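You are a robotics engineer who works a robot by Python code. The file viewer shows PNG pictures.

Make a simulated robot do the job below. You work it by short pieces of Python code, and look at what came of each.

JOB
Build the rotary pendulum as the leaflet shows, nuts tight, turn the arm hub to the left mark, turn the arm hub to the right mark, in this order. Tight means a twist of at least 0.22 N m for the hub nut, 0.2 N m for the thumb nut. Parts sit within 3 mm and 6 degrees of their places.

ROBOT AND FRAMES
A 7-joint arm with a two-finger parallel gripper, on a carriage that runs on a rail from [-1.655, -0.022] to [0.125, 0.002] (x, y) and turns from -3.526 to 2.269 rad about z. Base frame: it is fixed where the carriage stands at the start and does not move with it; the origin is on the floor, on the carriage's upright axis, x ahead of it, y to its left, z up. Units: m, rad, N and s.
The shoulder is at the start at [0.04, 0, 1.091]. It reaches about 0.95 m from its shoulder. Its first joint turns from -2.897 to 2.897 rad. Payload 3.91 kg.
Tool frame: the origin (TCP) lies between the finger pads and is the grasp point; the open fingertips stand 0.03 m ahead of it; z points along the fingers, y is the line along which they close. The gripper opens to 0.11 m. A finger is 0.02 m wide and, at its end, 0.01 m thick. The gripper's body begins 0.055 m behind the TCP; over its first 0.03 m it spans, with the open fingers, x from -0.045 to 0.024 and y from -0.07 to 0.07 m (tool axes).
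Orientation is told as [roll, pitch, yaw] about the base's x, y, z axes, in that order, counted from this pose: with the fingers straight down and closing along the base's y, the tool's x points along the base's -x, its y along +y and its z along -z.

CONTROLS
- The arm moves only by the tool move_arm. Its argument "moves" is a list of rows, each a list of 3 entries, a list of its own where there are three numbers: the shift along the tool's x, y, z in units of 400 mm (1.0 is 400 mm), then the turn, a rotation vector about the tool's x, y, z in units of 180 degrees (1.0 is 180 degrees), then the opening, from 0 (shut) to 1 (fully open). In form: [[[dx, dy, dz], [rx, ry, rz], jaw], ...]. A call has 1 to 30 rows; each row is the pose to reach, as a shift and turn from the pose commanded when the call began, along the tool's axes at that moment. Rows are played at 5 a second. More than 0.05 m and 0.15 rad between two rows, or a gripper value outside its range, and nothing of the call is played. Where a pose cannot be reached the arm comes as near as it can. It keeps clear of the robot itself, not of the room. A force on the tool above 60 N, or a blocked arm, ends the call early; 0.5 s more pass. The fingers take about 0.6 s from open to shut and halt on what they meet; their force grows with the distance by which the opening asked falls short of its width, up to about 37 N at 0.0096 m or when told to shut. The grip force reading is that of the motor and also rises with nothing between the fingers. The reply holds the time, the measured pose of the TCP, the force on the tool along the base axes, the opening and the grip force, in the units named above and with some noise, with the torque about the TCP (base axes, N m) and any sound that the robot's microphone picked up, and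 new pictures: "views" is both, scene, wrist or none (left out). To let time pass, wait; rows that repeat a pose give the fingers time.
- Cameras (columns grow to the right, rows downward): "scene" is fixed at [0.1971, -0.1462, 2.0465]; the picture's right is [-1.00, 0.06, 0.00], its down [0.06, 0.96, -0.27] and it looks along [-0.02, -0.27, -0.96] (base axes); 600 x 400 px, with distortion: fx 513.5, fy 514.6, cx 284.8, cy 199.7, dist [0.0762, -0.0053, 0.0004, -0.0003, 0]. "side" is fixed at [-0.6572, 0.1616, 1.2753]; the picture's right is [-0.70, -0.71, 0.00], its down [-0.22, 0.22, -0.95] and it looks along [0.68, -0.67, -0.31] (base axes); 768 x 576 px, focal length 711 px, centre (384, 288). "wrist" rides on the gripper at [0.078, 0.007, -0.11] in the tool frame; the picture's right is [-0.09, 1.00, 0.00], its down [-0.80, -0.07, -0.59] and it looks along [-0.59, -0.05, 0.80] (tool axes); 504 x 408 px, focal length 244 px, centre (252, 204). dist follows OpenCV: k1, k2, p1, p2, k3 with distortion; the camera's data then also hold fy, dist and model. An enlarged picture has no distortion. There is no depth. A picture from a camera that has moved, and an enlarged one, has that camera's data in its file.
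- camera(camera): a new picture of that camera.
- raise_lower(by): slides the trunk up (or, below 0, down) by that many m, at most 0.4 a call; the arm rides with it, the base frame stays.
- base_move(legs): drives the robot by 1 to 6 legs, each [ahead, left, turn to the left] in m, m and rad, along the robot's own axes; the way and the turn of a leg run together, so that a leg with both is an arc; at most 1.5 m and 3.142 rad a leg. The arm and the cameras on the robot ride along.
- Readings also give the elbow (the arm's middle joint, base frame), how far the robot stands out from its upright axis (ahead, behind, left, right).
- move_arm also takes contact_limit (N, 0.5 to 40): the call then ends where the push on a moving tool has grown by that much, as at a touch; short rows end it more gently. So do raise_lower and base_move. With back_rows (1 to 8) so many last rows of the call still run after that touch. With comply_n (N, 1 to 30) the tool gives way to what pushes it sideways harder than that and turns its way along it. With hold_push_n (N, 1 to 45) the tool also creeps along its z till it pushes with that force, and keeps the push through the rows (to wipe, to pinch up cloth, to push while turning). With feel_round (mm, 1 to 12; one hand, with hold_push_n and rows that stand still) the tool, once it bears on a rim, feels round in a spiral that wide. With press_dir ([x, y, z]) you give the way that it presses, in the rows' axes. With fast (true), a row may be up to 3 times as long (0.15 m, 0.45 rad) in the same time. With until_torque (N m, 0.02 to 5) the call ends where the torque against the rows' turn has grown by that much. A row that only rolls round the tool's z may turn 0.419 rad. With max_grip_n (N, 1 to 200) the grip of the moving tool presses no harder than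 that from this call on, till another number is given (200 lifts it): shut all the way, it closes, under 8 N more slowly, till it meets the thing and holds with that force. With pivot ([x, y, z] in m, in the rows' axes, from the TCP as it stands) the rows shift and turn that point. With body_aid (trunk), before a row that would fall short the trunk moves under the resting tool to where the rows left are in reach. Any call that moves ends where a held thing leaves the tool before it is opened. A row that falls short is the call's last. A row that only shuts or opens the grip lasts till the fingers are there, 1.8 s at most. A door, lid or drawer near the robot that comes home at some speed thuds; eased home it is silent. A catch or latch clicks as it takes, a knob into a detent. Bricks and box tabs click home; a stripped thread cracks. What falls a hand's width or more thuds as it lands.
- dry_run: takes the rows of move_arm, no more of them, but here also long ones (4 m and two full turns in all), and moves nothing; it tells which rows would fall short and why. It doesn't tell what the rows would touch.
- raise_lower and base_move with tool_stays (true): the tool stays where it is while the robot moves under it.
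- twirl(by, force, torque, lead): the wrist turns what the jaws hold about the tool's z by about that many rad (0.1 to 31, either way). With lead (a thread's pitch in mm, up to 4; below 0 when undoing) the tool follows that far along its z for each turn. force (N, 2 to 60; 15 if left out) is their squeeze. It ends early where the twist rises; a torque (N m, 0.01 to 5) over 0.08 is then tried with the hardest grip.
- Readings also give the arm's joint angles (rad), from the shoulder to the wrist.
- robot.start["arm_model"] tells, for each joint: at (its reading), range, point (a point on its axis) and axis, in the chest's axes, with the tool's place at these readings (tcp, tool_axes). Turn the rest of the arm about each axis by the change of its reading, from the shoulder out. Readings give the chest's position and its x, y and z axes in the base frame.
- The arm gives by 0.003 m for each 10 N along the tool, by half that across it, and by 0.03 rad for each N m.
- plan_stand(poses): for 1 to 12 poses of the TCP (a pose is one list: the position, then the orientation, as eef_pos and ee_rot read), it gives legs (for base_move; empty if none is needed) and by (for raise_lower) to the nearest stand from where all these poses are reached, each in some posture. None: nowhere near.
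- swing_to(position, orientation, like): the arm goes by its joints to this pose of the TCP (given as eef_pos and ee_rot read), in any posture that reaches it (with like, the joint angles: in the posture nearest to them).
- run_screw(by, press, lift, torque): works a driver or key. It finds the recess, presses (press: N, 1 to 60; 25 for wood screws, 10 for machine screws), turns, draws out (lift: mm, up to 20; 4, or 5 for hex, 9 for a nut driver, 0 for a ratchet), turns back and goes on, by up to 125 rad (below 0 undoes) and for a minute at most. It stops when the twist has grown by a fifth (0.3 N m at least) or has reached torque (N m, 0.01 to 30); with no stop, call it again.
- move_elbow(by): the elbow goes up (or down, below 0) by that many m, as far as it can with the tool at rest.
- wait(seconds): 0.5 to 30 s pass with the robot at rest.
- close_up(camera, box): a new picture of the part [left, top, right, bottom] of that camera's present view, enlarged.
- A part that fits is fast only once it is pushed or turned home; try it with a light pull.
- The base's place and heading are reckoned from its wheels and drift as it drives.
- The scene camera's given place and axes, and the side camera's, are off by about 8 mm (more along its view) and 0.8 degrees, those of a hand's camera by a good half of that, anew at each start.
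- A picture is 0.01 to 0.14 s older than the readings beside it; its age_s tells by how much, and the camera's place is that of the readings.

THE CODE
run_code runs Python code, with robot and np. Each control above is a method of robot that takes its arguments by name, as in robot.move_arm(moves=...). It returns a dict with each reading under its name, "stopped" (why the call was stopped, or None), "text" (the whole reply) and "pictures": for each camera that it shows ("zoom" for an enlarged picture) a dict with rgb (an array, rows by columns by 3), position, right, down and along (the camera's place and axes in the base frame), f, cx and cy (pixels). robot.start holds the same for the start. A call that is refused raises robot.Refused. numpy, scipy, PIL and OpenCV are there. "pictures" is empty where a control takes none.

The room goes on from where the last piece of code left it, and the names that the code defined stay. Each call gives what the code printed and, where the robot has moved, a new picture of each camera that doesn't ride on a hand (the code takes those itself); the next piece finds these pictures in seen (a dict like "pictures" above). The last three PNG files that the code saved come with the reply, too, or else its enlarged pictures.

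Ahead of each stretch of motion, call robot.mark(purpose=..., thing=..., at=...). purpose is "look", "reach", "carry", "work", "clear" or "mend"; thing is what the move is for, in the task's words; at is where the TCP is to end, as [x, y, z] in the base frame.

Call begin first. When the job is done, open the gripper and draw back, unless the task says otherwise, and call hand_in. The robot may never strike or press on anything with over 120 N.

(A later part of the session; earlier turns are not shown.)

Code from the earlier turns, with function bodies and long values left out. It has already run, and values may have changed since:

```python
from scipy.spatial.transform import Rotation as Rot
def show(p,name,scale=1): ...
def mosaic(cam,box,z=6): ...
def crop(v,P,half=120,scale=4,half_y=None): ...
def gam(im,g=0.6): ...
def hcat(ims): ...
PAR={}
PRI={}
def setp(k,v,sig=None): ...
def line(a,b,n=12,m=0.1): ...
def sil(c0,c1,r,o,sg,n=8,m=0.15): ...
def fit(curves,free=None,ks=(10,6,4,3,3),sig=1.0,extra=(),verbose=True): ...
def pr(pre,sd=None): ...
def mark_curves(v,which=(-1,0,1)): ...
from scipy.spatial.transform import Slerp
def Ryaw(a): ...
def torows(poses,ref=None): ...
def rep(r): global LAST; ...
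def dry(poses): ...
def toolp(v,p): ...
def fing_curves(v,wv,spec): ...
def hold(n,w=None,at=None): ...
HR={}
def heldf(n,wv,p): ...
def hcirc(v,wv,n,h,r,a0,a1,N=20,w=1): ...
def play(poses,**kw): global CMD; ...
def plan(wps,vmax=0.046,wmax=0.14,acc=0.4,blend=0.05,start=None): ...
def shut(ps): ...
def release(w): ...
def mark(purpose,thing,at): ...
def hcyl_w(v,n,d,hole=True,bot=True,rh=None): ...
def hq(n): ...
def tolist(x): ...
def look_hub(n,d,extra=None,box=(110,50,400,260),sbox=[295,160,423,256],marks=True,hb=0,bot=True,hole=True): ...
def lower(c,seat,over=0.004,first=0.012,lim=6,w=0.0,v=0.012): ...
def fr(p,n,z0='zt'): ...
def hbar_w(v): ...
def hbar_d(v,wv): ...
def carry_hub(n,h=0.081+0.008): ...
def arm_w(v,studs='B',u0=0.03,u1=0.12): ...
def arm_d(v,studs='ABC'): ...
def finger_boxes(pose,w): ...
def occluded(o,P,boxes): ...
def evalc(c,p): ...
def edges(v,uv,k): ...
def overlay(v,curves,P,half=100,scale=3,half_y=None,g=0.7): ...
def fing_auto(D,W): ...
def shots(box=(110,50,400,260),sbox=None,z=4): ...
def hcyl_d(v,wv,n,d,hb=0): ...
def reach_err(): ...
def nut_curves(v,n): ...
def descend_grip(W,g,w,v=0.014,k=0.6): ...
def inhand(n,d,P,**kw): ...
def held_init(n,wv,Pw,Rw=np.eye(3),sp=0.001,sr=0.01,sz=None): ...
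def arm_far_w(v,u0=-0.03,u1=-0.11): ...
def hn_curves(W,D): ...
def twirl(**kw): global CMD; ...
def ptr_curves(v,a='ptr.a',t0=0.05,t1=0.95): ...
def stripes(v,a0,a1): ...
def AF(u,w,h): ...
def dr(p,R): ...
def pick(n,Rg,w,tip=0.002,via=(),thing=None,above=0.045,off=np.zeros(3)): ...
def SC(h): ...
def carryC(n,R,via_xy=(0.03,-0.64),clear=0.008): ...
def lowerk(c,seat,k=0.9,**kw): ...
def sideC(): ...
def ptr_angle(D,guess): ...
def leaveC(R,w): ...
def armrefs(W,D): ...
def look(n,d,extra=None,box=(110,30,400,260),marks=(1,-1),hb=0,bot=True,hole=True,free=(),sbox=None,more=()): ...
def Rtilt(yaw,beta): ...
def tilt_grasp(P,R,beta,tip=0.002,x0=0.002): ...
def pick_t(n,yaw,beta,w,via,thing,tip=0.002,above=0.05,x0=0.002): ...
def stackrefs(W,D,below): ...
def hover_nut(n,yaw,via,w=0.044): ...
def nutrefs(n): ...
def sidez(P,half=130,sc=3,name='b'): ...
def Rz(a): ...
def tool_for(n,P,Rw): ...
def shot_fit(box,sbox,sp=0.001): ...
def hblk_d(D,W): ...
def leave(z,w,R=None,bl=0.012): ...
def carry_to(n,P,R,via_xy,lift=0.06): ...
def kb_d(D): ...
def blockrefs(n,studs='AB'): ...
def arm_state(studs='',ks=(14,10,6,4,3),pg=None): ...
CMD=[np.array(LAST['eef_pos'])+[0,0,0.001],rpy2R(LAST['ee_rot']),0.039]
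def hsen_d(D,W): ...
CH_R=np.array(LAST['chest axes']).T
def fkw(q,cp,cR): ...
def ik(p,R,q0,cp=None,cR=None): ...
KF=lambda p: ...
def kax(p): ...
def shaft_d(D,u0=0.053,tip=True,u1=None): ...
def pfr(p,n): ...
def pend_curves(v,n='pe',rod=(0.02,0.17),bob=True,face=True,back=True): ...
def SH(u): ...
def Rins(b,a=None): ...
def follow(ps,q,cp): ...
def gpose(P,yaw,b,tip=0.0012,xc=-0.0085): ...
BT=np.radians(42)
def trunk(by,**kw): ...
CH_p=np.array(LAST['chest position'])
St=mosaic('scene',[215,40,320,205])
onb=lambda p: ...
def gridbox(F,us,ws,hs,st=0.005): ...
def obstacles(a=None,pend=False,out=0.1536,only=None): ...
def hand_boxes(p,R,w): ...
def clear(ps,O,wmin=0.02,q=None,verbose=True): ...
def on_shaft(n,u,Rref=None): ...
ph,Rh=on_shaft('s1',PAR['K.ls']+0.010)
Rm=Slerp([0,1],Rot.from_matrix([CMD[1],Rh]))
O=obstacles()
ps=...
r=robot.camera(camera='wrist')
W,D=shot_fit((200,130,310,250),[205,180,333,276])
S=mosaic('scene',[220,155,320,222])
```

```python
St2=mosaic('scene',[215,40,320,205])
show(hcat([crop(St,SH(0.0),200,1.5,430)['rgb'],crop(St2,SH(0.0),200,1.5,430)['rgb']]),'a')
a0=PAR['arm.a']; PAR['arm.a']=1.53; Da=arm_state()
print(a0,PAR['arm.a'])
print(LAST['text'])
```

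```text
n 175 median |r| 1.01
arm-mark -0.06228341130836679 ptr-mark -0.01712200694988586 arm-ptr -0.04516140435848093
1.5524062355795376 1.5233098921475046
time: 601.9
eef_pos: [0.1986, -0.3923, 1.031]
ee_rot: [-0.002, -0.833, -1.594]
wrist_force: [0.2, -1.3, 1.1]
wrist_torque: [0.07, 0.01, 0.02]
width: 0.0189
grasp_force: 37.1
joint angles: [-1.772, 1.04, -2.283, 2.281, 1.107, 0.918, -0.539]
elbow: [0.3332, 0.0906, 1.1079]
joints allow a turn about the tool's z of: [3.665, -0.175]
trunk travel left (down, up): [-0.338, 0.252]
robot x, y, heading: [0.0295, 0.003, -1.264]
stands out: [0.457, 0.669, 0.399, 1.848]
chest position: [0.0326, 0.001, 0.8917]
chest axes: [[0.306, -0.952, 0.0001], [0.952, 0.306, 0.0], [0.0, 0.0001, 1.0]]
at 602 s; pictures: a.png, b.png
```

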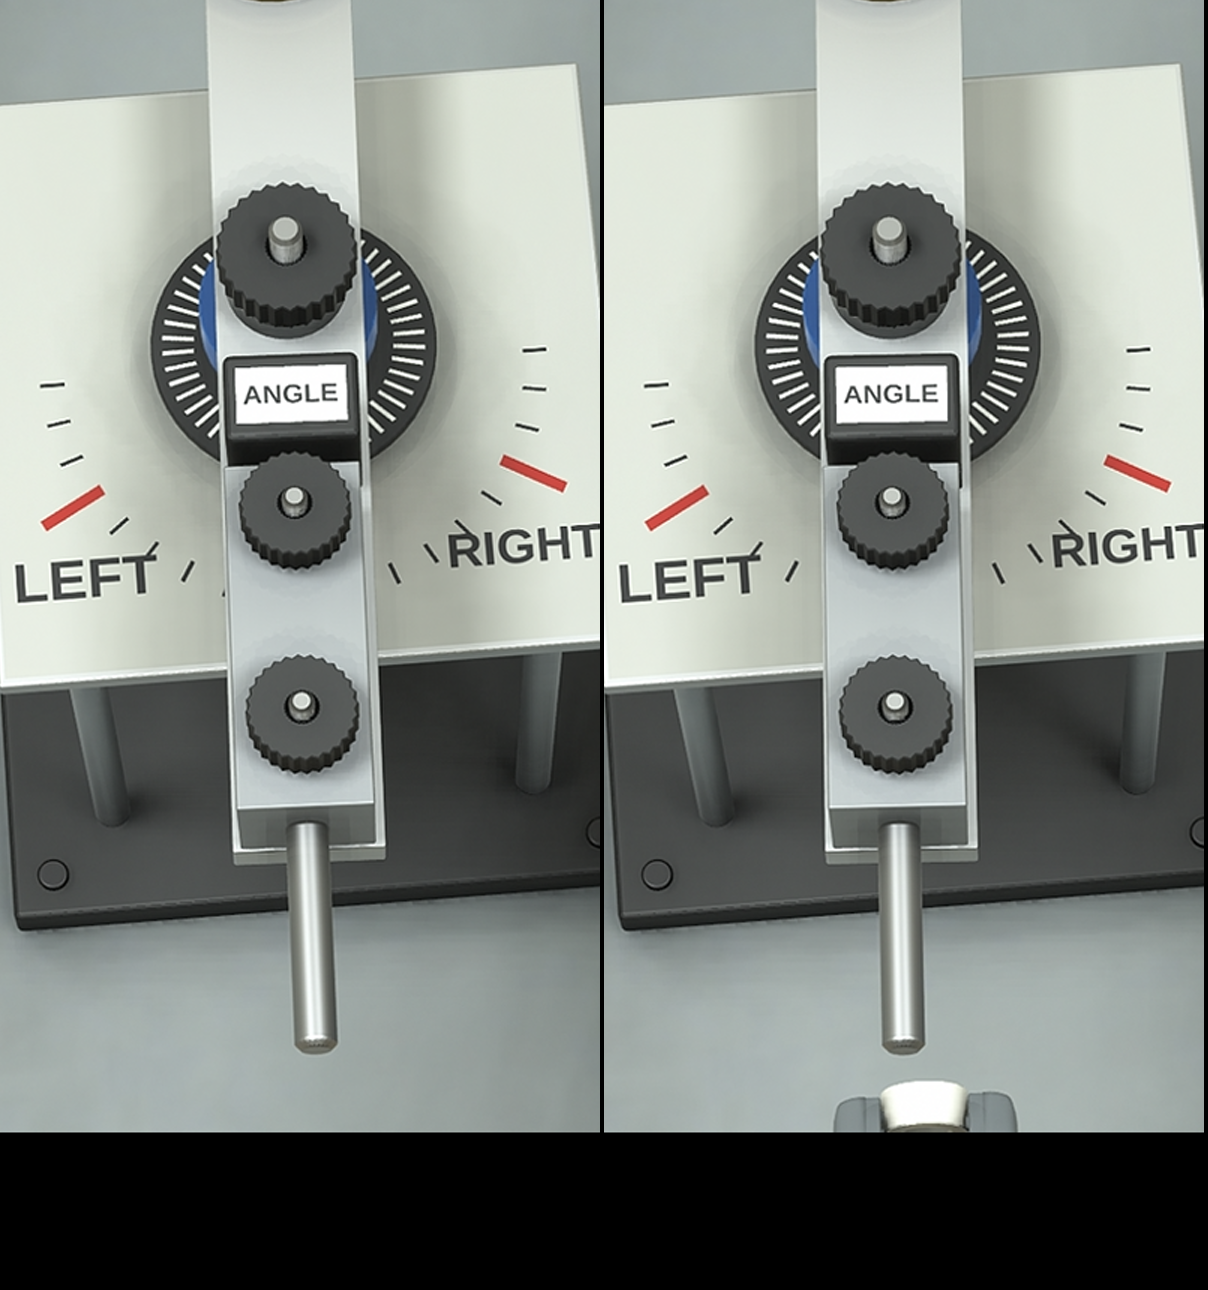

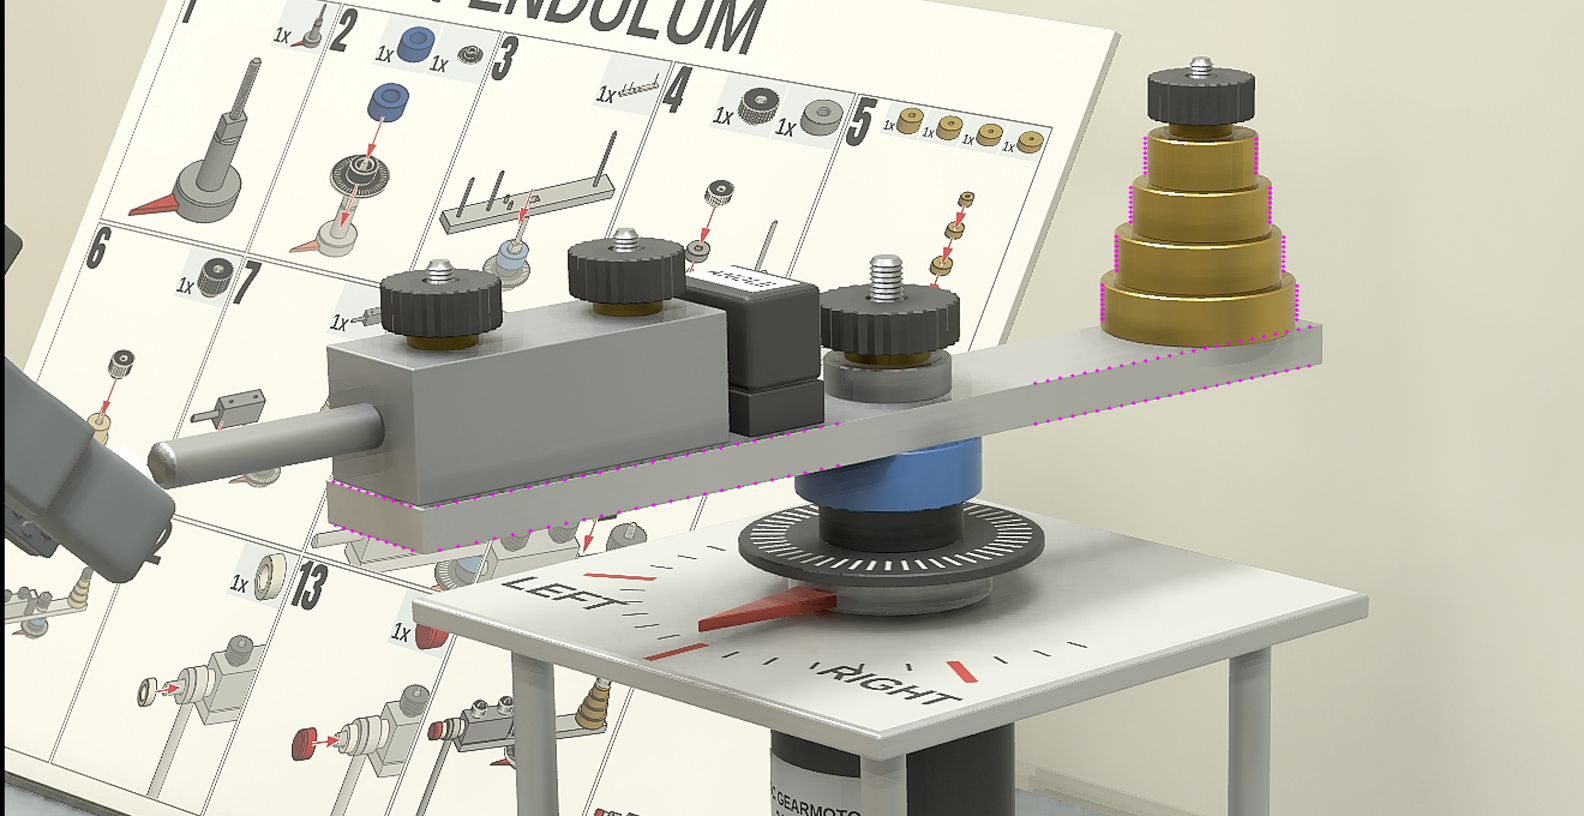

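```python
def turn_kb(d):
    c=np.array([PAR['st.x'],PAR['st.y']]); p=np.array([PAR['kb.x'],PAR['kb.y']])-c; M=np.array([[np.cos(d),-np.sin(d)],[np.sin(d),np.cos(d)]]); p=c+M@p
    setp('kb.x',p[0],.001); setp('kb.y',p[1],.0005); setp('kb.a',PAR['kb.a']+d,.01)
def shaft_s(S,u0=.056,u1=None): return [(S,lambda p,o,s=s:sil(KF(p)(u0,0,p['K.zs']),KF(p)(u1 or p['K.ls']-.002,0,p['K.zs']),p['K.rs'],o,s,16,0.04)) for s in (1,-1)]
def blk_s(S):
    F=KF; return [(S,lambda p,o,s=s:line(F(p)(-p['K.l2'],s*p['K.hw'],p['K.h']),F(p)(p['K.l1'],s*p['K.hw'],p['K.h']),16),.6) for s in (1,-1)]+[(S,lambda p,o:line(F(p)(p['K.l1'],-p['K.hw'],p['K.h']),F(p)(p['K.l1'],p['K.hw'],p['K.h']),10))]
def blk_w(W):
    F=KF; cs=[(W,lambda p,o,s=s:line(F(p)(p['K.l1'],s*p['K.hw'],0.001),F(p)(p['K.l1'],s*p['K.hw'],p['K.h']),12)) for s in (1,-1)]
    return cs+[(W,lambda p,o:line(F(p)(p['K.l1'],-p['K.hw'],p['K.h']),F(p)(p['K.l1'],p['K.hw'],p['K.h']),12))]
turn_kb(-0.022)
C=kb_d(Da)+shaft_d(Da)+shaft_s(St2)+blk_s(St2)
sd=fit(C,free=['kb.x','kb.y','kb.a'],ks=(8,5,3,3)); pr('kb.',sd)
show(hcat([overlay(Da,C,SH(.04),300,1.4,200),overlay(St2,C,SH(.04),200,1.4,200)]),'a')
print(SH(PAR['K.ls']))
```

```text
n 183 median |r| 0.26
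kb. {'x': (198.17, 0.16), 'y': (-528.56, 0.12), 'a': (1527.67, 2.29), 'z': 1006.13}
[ 0.202 -0.43   1.021]
at 602 s; pictures: a.png
```

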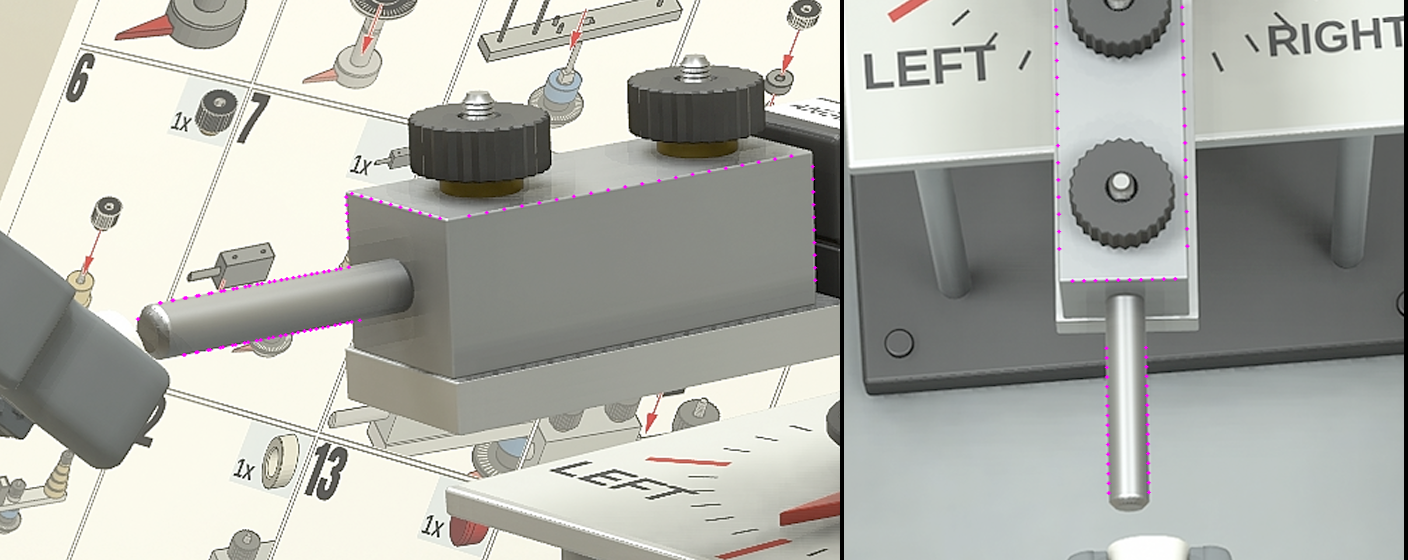

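```python
def part_occ(n,W,r,h):
    c,R=heldf(n,W,PAR); B=[]
    for a in (0,np.pi/8,np.pi/4,3*np.pi/8,np.pi/2,5*np.pi/8,3*np.pi/4,7*np.pi/8): B.append((c+R[:,2]*h/2,R@Rz(a),np.array([r+.0005,r*0.22,h/2])))
    return B
def noocc(cs):
    for c in cs: c[1].noocc=True
    return cs
def shaft_look(n,d,hole=True,extra=None,free=(),ks=(12,8),tipw=True,u0=.056):
    W,D=shot_fit((200,130,310,250),[205,180,333,276]); S=mosaic('scene',[220,155,320,222])
    for i in range(3): PRI[f'{n}.t{i}']=(PAR[f'{n}.t{i}'],0.00005 if i==1 else 0.0005); PRI[f'{n}.r{i}']=(PAR[f'{n}.r{i}'],0.01)
    W['occ']=W['occ']+part_occ(n,W,PAR[d+'.r'],PAR[d+'.h']); S['occ']=D['occ']
    Cp=noocc([hcirc(W,W,n,d+'.h',d+'.r',-60,60,24,.7),hcirc(W,W,n,d+'.h',d+'.r',130,230,20,.7),hcirc(W,W,n,0,d+'.r',-45,45,20)]+([hcirc(W,W,n,d+'.h',0.0062,-180,180,40,.7)] if hole else []))
    Cs=noocc([hcirc(S,W,n,0,d+'.r',-55,55,20),hcirc(S,W,n,d+'.h',d+'.r',130,230,20),hcirc(S,W,n,d+'.h',d+'.r',-60,60,20,.7)])
    Cf=noocc(fing_curves(S,W,[(1,'back'),(-1,'back')])) if False else []
    C=Cp+Cs+fing_auto(D,W)+blk_w(W)+mark_curves(W,(0,))+shaft_d(D,u0)+shaft_s(S,u0)+blk_s(S)+(extra(W,D,S) if extra else [])
    sd=fit(C,free=lambda k:k.startswith((W['id'],)+tuple(free)),ks=ks)
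    sd=fit(C,free=lambda k:k.startswith((n,W['id'])+tuple(free)),ks=(6,4,3,3)); pr(n,sd); pr(W['id'],sd)
    c,R=heldf(n,W,PAR); k=kax(PAR); u=(c-SH(0))@k; print('u-tip',(u-PAR['K.ls'])*1e3,'off axis',(c-SH(u))*1e3,'tilt',(R[:,2]-k)*1e3,'tool-cmd',(toolp(W,PAR)[0]-CMD[0])*1e3)
    show(hcat([overlay(W,C,c,170,2,190),overlay(D,C,c,190,2,190)]),'a'); show(overlay(S,C,c-k*.02,200,2,200),'b')
    return W,D,S,C,c,R
W,D,S,C,c,R=shaft_look('s1','wh')
```

```text
n 230 median |r| 0.69
n 225 median |r| 0.29
s1 {'.t0': (-8.68, 0.16), '.r0': (-0.99, 8.16), '.t1': (0.21, 0.05), '.r1': (0.58, 7.44), '.t2': (30.86, 0.24), '.r2': (-0.89, 8.31)}
V45_ {'e0': (-1.08, 1.26), 'e1': (-0.39, 2.73), 'e2': (0.25, 2.19), 'e3': (-0.21, 0.48), 'e4': (-0.88, 0.27), 'e5': (-4.47, 0.37)}
u-tip 9.163136847841939 off axis [-4.326  0.187 -4.477] tilt [-20.702   0.679  -0.491] tool-cmd [-0.174 -0.896 -4.324]
at 602 s; pictures: a.png, b.png
```

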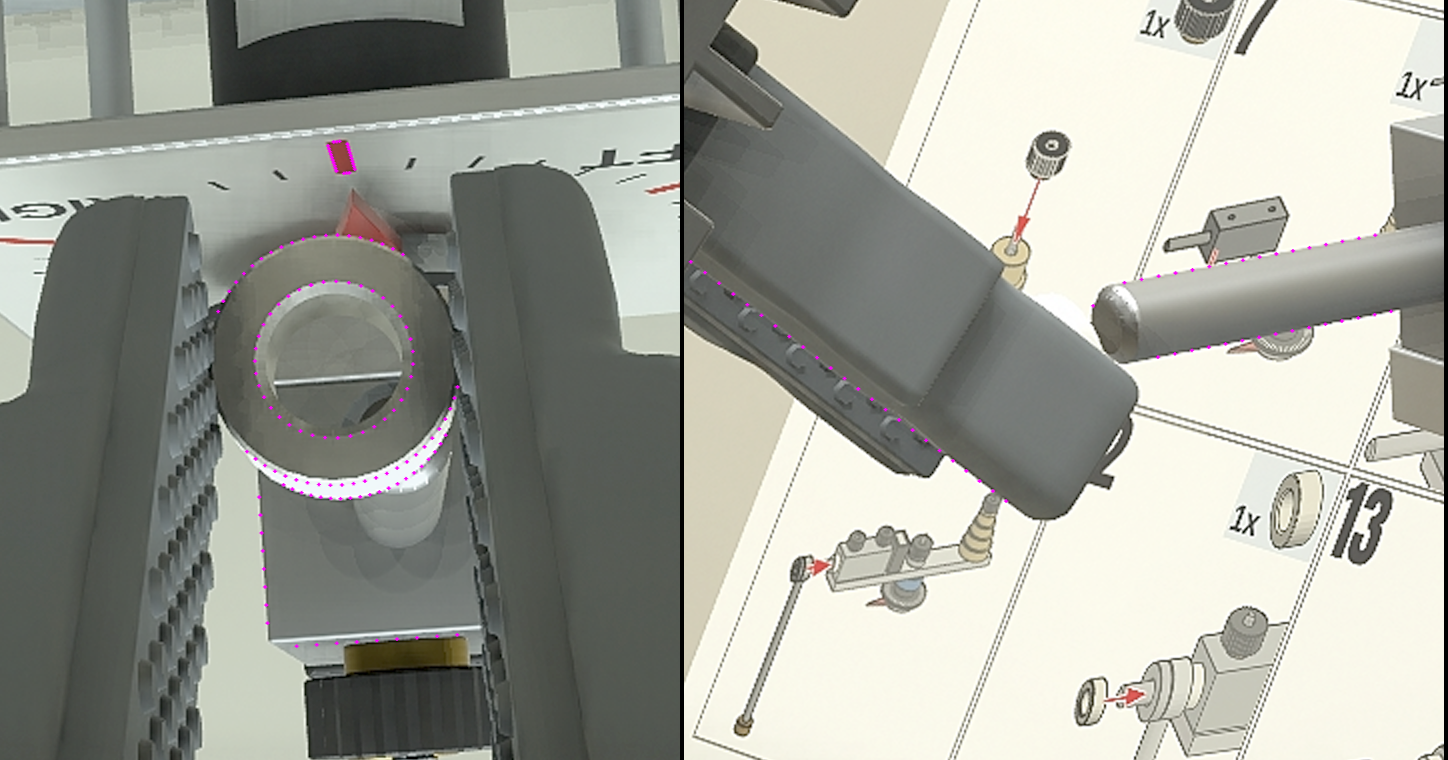

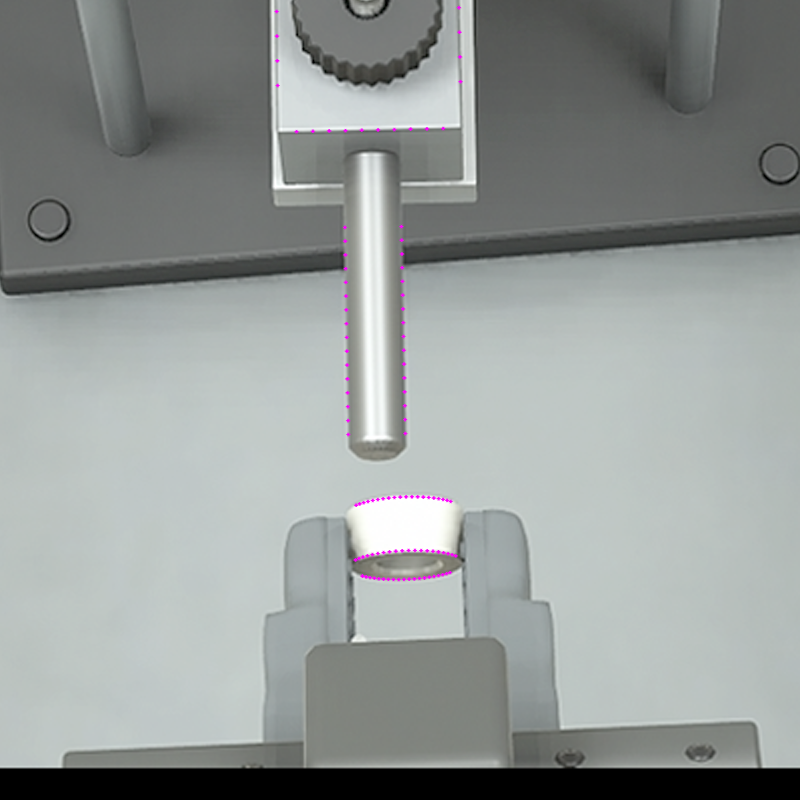

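```python
def to_axis(c,R,u,rot=True,gain=0.95):
    """commanded pose that puts the part's leading face centre c (axis R[:,2]) on the shaft at u"""
    k=kax(PAR); v=np.cross(R[:,2],k); dR=Rot.from_rotvec(v if rot else 0*v).as_matrix(); u0=(c-SH(0))@k
    tgt=SH(u)+(1-gain)*(c-SH(u0))
    return tgt+dR@(CMD[0]-c),dR@CMD[1]
p1,R1=to_axis(c,R,PAR['K.ls']+0.004); p2,_=to_axis(c,R,PAR['K.ls']+0.0005)
ps=plan([(p1,R1,0.0,0.002),(p2,R1,0.0)],vmax=0.006); dry(ps)
play(ps,contact_limit=5)
W,D,S,C,c,R=shaft_look('s1','wh')
```

```text
3 rows: every row is in reach
t=602.9 stop=None pos=[ 0.202 -0.401  1.036] rpy=[0.0, -0.832, -1.607] F=[-0.4, 0.4, 0.5] T=[-0.02, 0.0, 0.0] w=0.0189 g=37.3 q=[-1.744, 1.037, -2.264, 2.248, 1.1, 0.923, -0.51] chest=0.8917
   off cmd mm [-1.4 -0.7 -3.1] mrad [ 5.3 -0.2  8.5]
   >> joints allow a turn about the tool's z of: [3.665, -0.524]
n 224 median |r| 0.4
n 221 median |r| 0.32
s1 {'.t0': (-8.89, 0.16), '.r0': (-2.3, 8.19), '.t1': (0.2, 0.05), '.r1': (-1.25, 7.51), '.t2': (31.15, 0.24), '.r2': (-2.07, 8.34)}
V46_ {'e0': (1.66, 1.26), 'e1': (-1.28, 3.69), 'e2': (2.56, 2.37), 'e3': (-0.55, 0.65), 'e4': (-0.56, 0.28), 'e5': (-3.19, 0.34)}
u-tip 0.5110954533380785 off axis [-0.155  0.007  0.553] tilt [-4.065  0.167  0.951] tool-cmd [-0.186 -0.564 -3.424]
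at 603 s; pictures: scene, side, a.png, b.png
```

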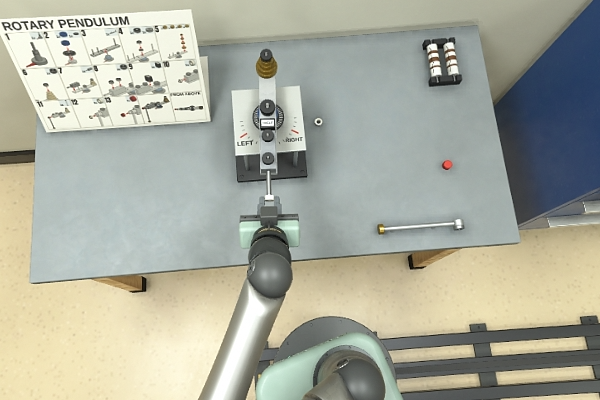

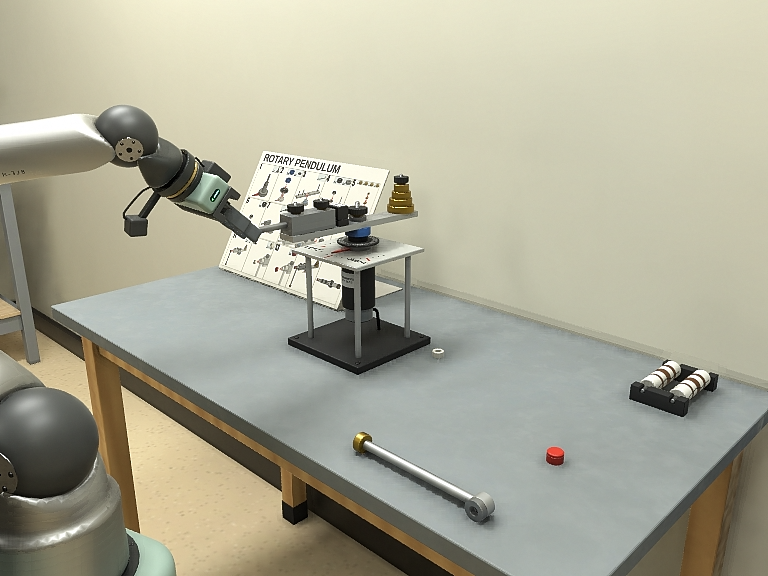

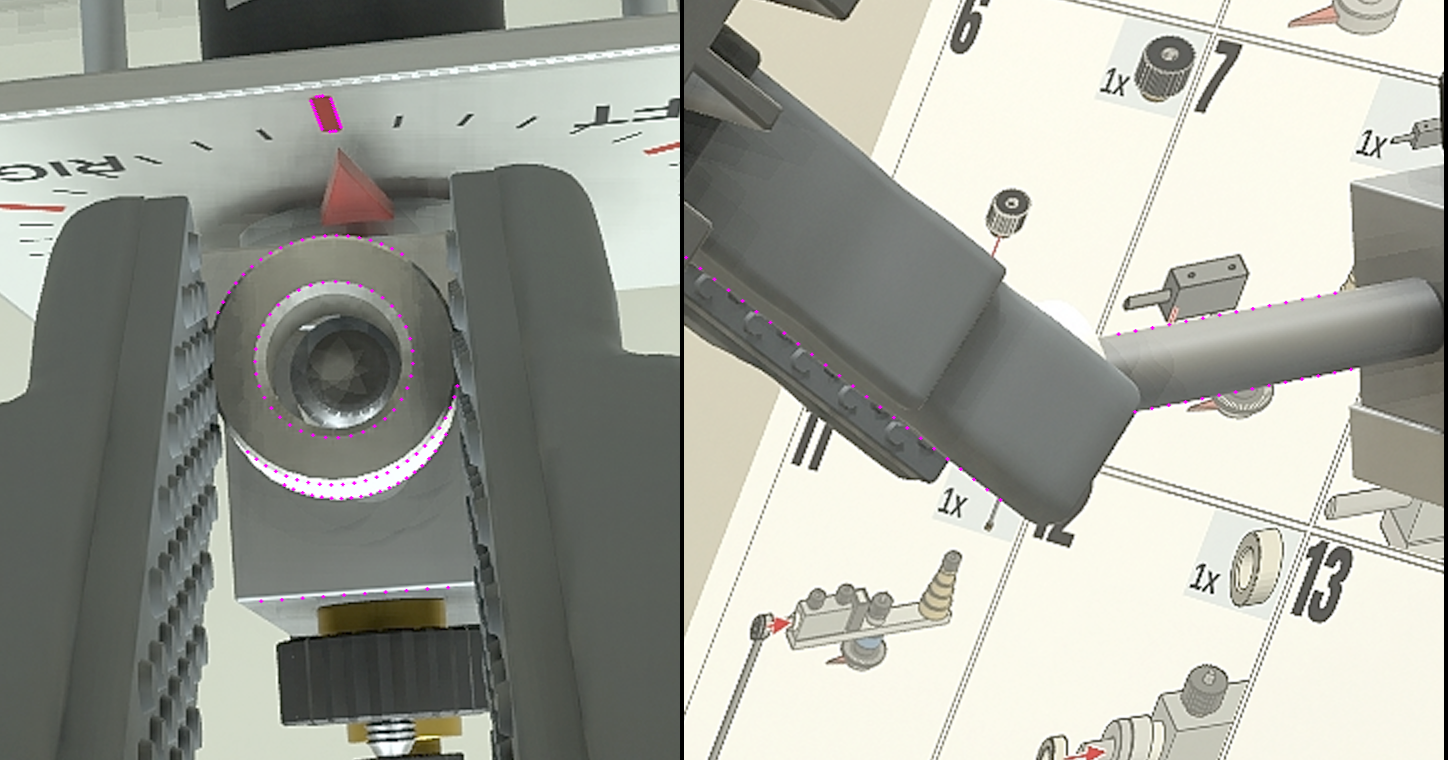

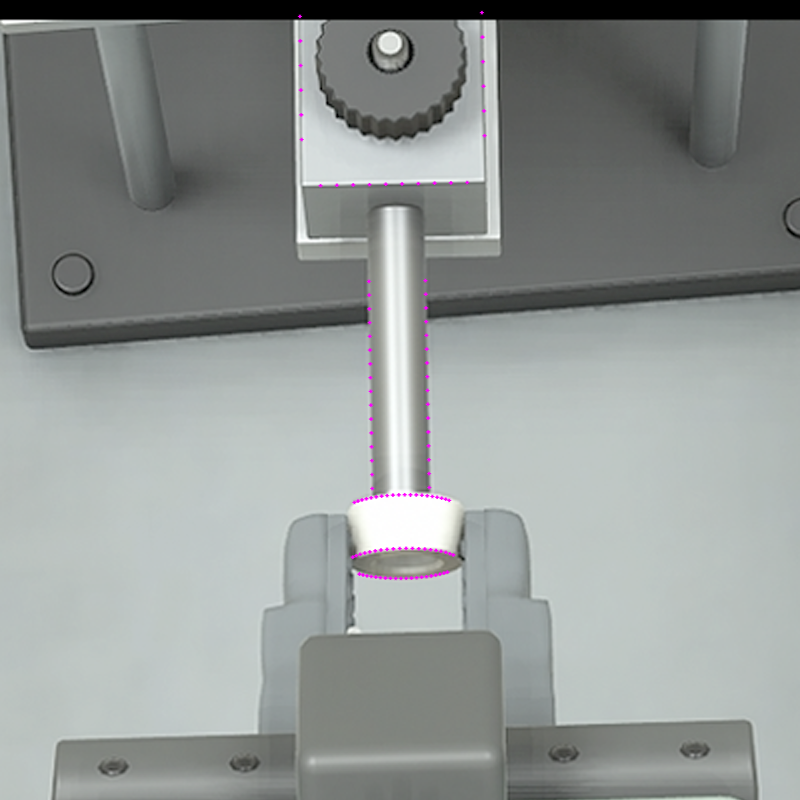

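```python
p1,R1=to_axis(c,R,PAR['K.ls']-0.004,rot=False,gain=0.7); p2,_=to_axis(c,R,PAR['K.l1']-0.003,rot=False,gain=0.7); pS,_=to_axis(c,R,PAR['K.l1'],rot=False,gain=0.7)
ps=plan([(p1,R1,0.0,0.002),(p2,R1,0.0)],vmax=0.008); dry(ps)
play(ps,contact_limit=6); print('short of seat mm',(CMD[0]-pS)@kax(PAR)*1e3)
D=sidez(SH(0.05),150,2.5,'a'); S=mosaic('scene',[220,135,320,202]); show(gam(crop(S,SH(.05),180,2.5)['rgb'],0.9),'b')
```

```text
8 rows: every row is in reach
t=606.0 stop=stopped in row 8: the force on the tool changed by as much as was asked; the commanded pose now lies on the row's line, as far along as the tool got pos=[ 0.201 -0.455  1.036] rpy=[-0.001, -0.833, -1.609] F=[0.1, 1.0, 0.5] T=[0.0, 0.01, 0.03] w=0.0189 g=36.6 q=[-1.611, 0.944, -2.133, 2.149, 1.141, 0.855, -0.532] chest=0.8917
   off cmd mm [-0.8 -0.7 -2.8] mrad [4.3 0.5 5.8]
   >> joints allow a turn about the tool's z of: [3.665, -1.745]
   >> stopped in row 8: the force on the tool changed by as much as was asked; the commanded pose now lies on the row's line, as far along as the tool got
short of seat mm 0.3994138288207424
at 606 s; pictures: scene, side, a.png, b.png
```

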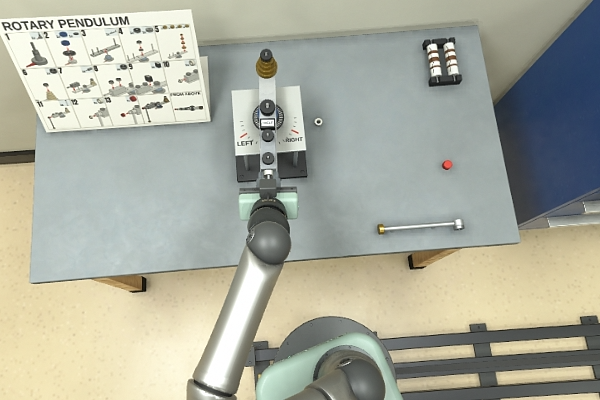

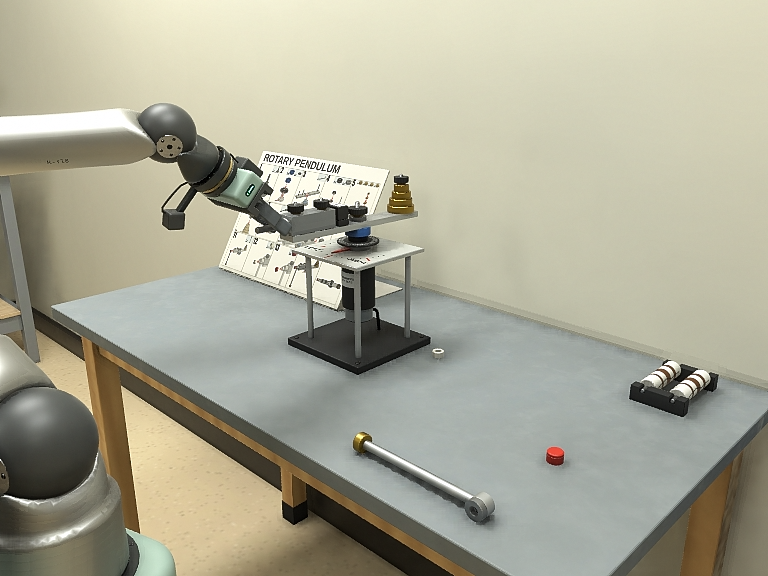

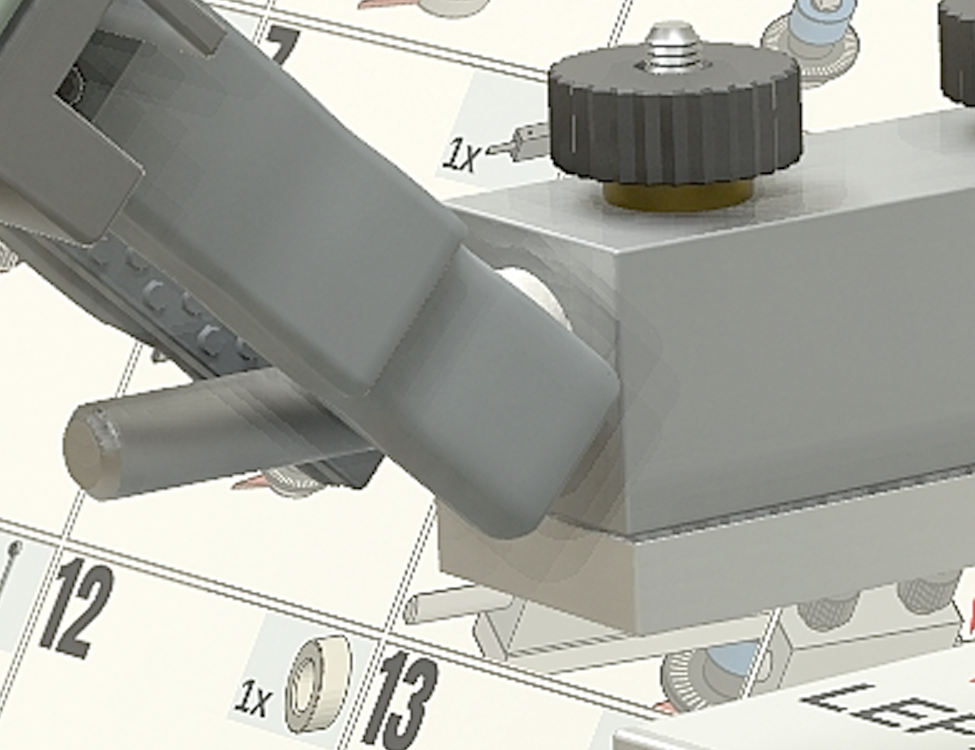

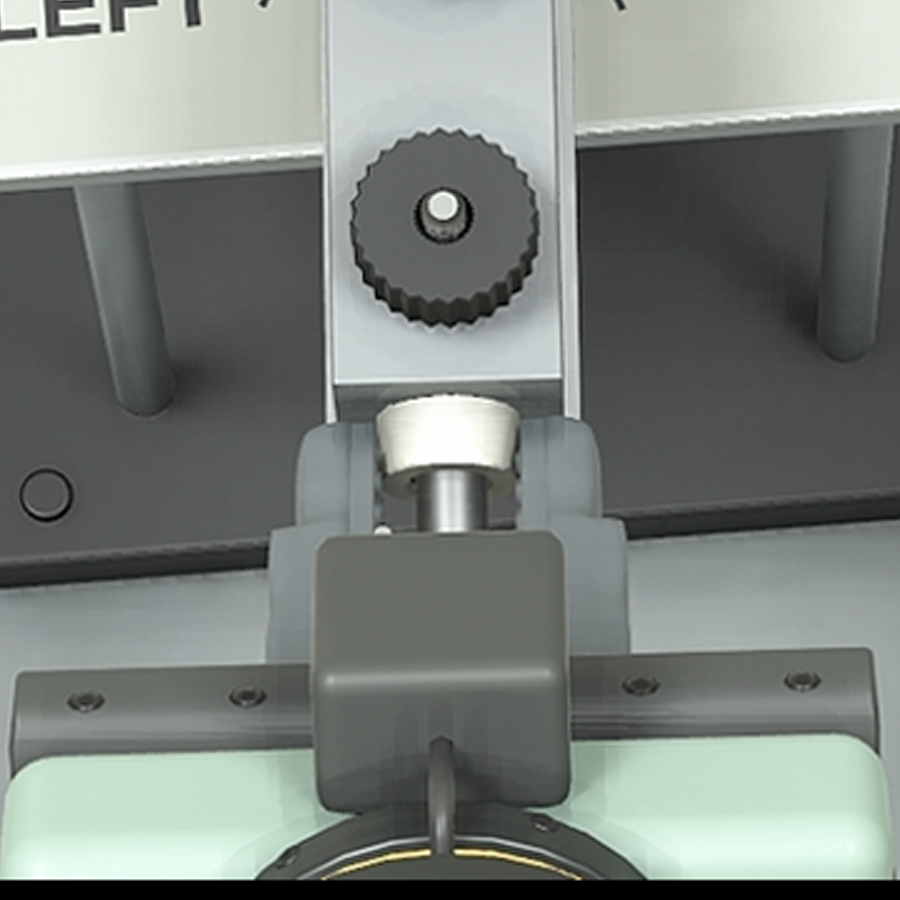

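```python
BP=np.radians(35); DG=0.058; ZG=0.0243
Rp=Rtilt(PAR['pe.a'],-BP); c0,Rpe=pfr(PAR,'pe'); gp=c0+Rpe[:,0]*DG-Rp@[0,0,ZG]
k=kax(PAR); Rw=np.stack([[0,0,-1],k,np.cross([0,0,-1],k)],1); Rpl=Rw@Rpe.T@Rp; qe=Rp.T@(c0-gp)
pl=lambda u:SH(u-PAR['P.w0'])-Rpl@qe
print(gp,pl(PAR['K.ls']+.01),pl(PAR['K.l1']+.0095),Rot.from_matrix(Rpl@Ryaw(0).T).as_euler('xyz'))
r=robot.dry_run(moves=torows([(gp+[0,0,.05],Rp,.04)])); print({k:v for k,v in r.items() if k!='pictures'})
for cz in (0.89,1.0,1.05,1.1):
    cp=np.array([CH_p[0],CH_p[1],cz]); print('chest',cz); q=np.array([0.7,0.7,0,1.5,0,1.2,-2])
    Rm=Slerp([0,1],Rot.from_matrix([Rp,Rpl]))
    for name,(p,R_) in [('pick',(gp,Rp)),('m1',(np.array([-0.08,-0.35,0.92]),Rm([.35]).as_matrix()[0])),('m2',(np.array([0.05,-0.33,0.97]),Rm([.65]).as_matrix()[0])),('m3',(np.array([0.2,-0.33,0.977]),Rpl)),('hover',(pl(PAR['K.ls']+.01),Rpl)),('home',(pl(PAR['K.l1']+.0095),Rpl))]:
        q,e=ik(p,R_,q,cp); print(name,q,round(e*1e3,1),fkw(q,cp,CH_R)[2][3])
```

```text
[-0.215 -0.392  0.813] [ 0.223 -0.414  0.977] [ 0.221 -0.469  0.977] [-0.     0.957 -0.049]
{'stopped': None, 'text': 'every row is in reach', 'every row is in reach': ''}
chest 0.89
pick [ 1.153  0.54   0.035  1.772  0.396  1.321 -2.588] 0.0 [-0.124 -0.191  1.196]
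m1 [ 0.909 -0.068  0.178  2.16   0.073  1.085 -2.019] 0.0 [ 0.044 -0.051  1.272]
m2 [ 0.559 -0.217  0.458  2.182 -0.314  1.275 -1.239] 0.0 [0.073 0.005 1.268]
m3 [-0.156  0.224  0.404  1.921 -0.607  1.842 -0.526] 0.0 [ 0.111 -0.137  1.253]
hover [-0.241  0.4    0.233  1.656 -0.69   1.865 -0.649] 0.0 [ 0.148 -0.188  1.226]
home [-0.26   0.496  0.131  1.497 -0.732  1.858 -0.76 ] 0.0 [ 0.164 -0.215  1.206]
chest 1.0
pick [ 1.205  0.74   0.103  1.801  0.378  1.099 -2.644] 0.0 [-0.174 -0.219  1.255]
m1 [ 0.857  0.114  0.141  2.32   0.054  0.744 -2.01 ] 0.0 [ 0.008 -0.109  1.373]
m2 [ 0.383 -0.039  0.349  2.376 -0.449  0.991 -0.985] 0.0 [ 0.056 -0.059  1.381]
m3 [-0.279  0.386  0.272  2.044 -0.605  1.603 -0.365] 0.0 [ 0.152 -0.179  1.338]
hover [-0.305  0.535  0.15   1.776 -0.664  1.648 -0.505] 0.0 [ 0.18  -0.219  1.308]
home [-0.295  0.619  0.08   1.619 -0.698  1.657 -0.611] 0.0 [ 0.19  -0.243  1.288]
chest 1.05
pick [ 1.231  0.845  0.137  1.785  0.357  1.011 -2.657] 0.0 [-0.198 -0.229  1.274]
m1 [ 0.801  0.229  0.084  2.363  0.061  0.587 -2.022] 0.0 [-0.01  -0.148  1.412]
m2 [ 0.249  0.076  0.228  2.435 -0.542  0.856 -0.849] 0.0 [ 0.057 -0.103  1.426]
m3 [-0.357  0.479  0.181  2.07  -0.606  1.488 -0.313] 0.0 [ 0.179 -0.197  1.37 ]
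hover [-0.349  0.616  0.094  1.801 -0.654  1.549 -0.457] 0.0 [ 0.201 -0.233  1.338]
home [-0.32   0.695  0.045  1.645 -0.686  1.569 -0.559] 0.0 [ 0.207 -0.257  1.318]
chest 1.1
pick [ 1.255  0.958  0.167  1.751  0.328  0.933 -2.661] 0.0 [-0.221 -0.238  1.288]
m1 [ 0.726  0.361  0.003  2.385  0.123  0.434 -2.088] 0.0 [-0.023 -0.193  1.442]
m2 [ 0.059  0.208  0.033  2.474 -0.627  0.706 -0.727] 0.0 [ 0.075 -0.149  1.464]
m3 [-0.462  0.583  0.057  2.077 -0.591  1.363 -0.287] 0.0 [ 0.214 -0.209  1.396]
hover [-0.409  0.707  0.016  1.808 -0.632  1.446 -0.427] 0.0 [ 0.227 -0.245  1.364]
home [-0.357  0.78  -0.006  1.652 -0.667  1.48  -0.52 ] 0.0 [ 0.227 -0.269  1.344]
at 606 s; pictures: scene, side
```

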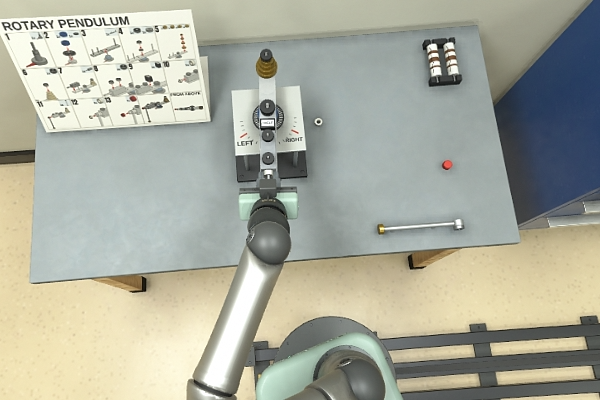

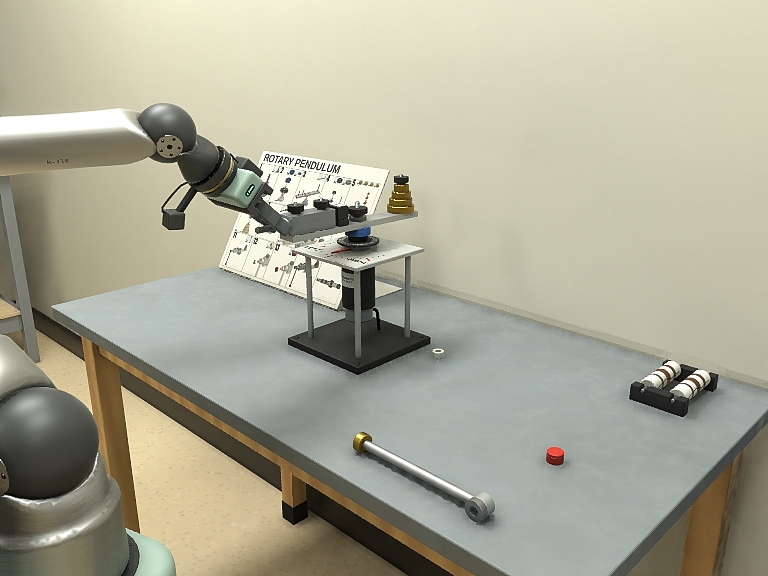

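```python
PAR['arm.a']=PAR['kb.a']-0.003; O=obstacles()
hov=gp+[0,0,0.045]
Rm=Slerp([0,1],Rot.from_matrix([CMD[1],Rp]))
def back(d): return CMD[0]-CMD[1][:,2]*d
st=[CMD[0],CMD[1],0.034]
ps=plan([(back(0.07),CMD[1],0.034,0.02,0.03),(np.array([0.0,-0.385,1.07]),Rm([.45]).as_matrix()[0],0.04,0.08,0.035),(hov+[0,0,0.04],Rp,0.04,0.04,0.04),(hov,Rp,0.04)],start=st)
clear(ps,O); dry(ps)
```

```text
0 [ 0.202 -0.447  1.045] hand 5 ('blk', 2) arm 146 [-1.687  0.882 -2.149  2.142  1.033  0.799 -0.451] 0.0
1 [ 0.202 -0.428  1.062] hand 11 ('shaft', 0) arm 172 [-1.771  0.872 -2.22   2.138  0.939  0.818 -0.383] 0.0
2 [ 0.199 -0.406  1.082] hand 20 ('shaft', 0) arm 201 [-1.842  0.881 -2.304  2.133  0.868  0.864 -0.343] 0.0
3 [ 0.179 -0.4    1.084] hand 30 ('shaft', 0) arm 208 [-1.87   0.841 -2.374  2.167  0.907  0.883 -0.513] 0.0
4 [ 0.15  -0.397  1.082] hand 33 ('shaft', 0) arm 214 [-1.816  0.818 -2.441  2.204  1.011  0.964 -0.779] 0.0
5 [ 0.121 -0.395  1.079] hand 46 ('shaft', 0) arm 227 [-1.684  0.813 -2.48   2.224  1.116  1.114 -1.046] 0.0
6 [ 0.092 -0.393  1.077] hand 68 ('shaft', 0) arm 243 [-1.503  0.808 -2.485  2.226  1.191  1.298 -1.287] 0.0
7 [ 0.062 -0.39   1.074] hand 91 ('shaft', 0) arm 253 [-1.301  0.795 -2.457  2.212  1.233  1.482 -1.504] 0.0
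8 [ 0.033 -0.388  1.068] hand 117 ('shaft', 0) arm 249 [-1.101  0.773 -2.397  2.19   1.247  1.638 -1.704] 0.0
9 [ 0.003 -0.387  1.059] hand 144 ('shaft', 0) arm 239 [-0.917  0.74  -2.308  2.161  1.236  1.747 -1.891] 0.0
10 [-0.025 -0.387  1.045] hand 172 ('shaft', 0) arm 233 [-0.762  0.687 -2.194  2.123  1.195  1.801 -2.063] 0.0
11 [-0.054 -0.387  1.027] hand 201 ('shaft', 0) arm 239 [-0.629  0.601 -2.046  2.081  1.124  1.785 -2.211] 0.0
12 [-0.083 -0.388  1.004] hand 217 ('plate', 2) arm 271 [-0.506  0.441 -1.835  2.033  1.001  1.675 -2.296] 0.0
13 [-0.112 -0.389  0.981] hand 203 ('bench', 7) arm 330 [-0.055  0.146 -1.197  1.973  0.753  1.459 -2.235] 0.0
14 [-0.141 -0.39   0.958] hand 182 ('bench', 7) arm 322 [ 0.405  0.221 -0.771  1.904  0.698  1.499 -2.368] 0.0
15 [-0.169 -0.391  0.935] hand 162 ('bench', 7) arm 320 [ 0.692  0.299 -0.493  1.826  0.618  1.517 -2.468] 0.0
16 [-0.193 -0.391  0.915] hand 144 ('bench', 7) arm 321 [ 0.864  0.373 -0.311  1.751  0.527  1.53  -2.543] 0.0
17 [-0.208 -0.392  0.894] hand 125 ('bench', 7) arm 324 [ 0.964  0.428 -0.197  1.715  0.463  1.513 -2.585] 0.0
18 [-0.215 -0.392  0.867] hand 98 ('bench', 7) arm 327 [ 1.027  0.469 -0.127  1.726  0.445  1.456 -2.596] 0.0
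19 [-0.215 -0.392  0.858] hand 89 ('bench', 7) arm 329 [ 1.062  0.48  -0.082  1.735  0.432  1.43  -2.59 ] 0.0
20 rows: every row is in reach
at 606 s; pictures: scene, side
```

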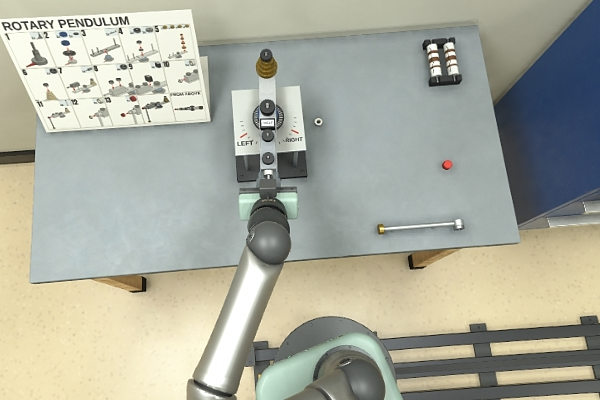

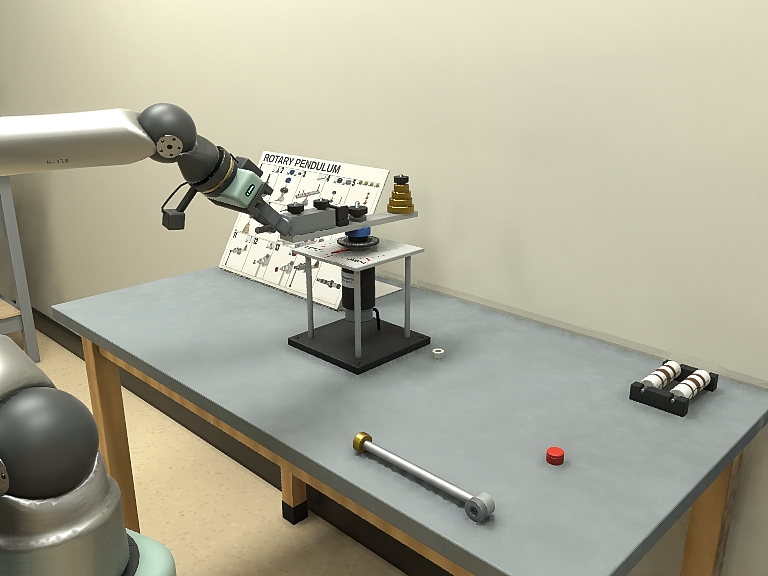

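```python
robot.mark(purpose='clear',thing='white spacer',at=[float(x) for x in back(0.07)])
play(hold(1,0.034))
mark('reach','pendulum',gp)
play(ps)
r=robot.camera(camera='wrist'); show(r['pictures']['wrist'],'c',1.6)
```

```text
t=606.5 stop=None pos=[ 0.201 -0.455  1.036] rpy=[0.001, -0.836, -1.617] F=[-0.4, -0.4, 0.6] T=[-0.03, -0.03, 0.0] w=0.0338 g=0.1 q=[-1.607, 0.951, -2.131, 2.147, 1.138, 0.859, -0.52] chest=0.8917
   off cmd mm [-0.7 -0.7 -2.7] mrad [ 1.2 -0.7 -0.8]
   >> mean force: [-0.43, 0.1, -0.02]
   >> joints allow a turn about the tool's z of: [3.665, -1.745]
t=611.0 stop=None pos=[-0.216 -0.394  0.855] rpy=[0.006, -0.611, 0.007] F=[-0.6, 0.0, 0.0] T=[-0.02, 0.02, 0.02] w=0.0397 g=0.0 q=[-1.335, -0.695, -2.173, 1.735, -0.051, 1.33, -2.108] chest=0.8917
   off cmd mm [-0.7 -1.8 -3.8] mrad [ 4.9 -0.1 -3.1]
   >> joints allow a turn about the tool's z of: [5.236, -1.571]
at 611 s; pictures: scene, side, c.png
```

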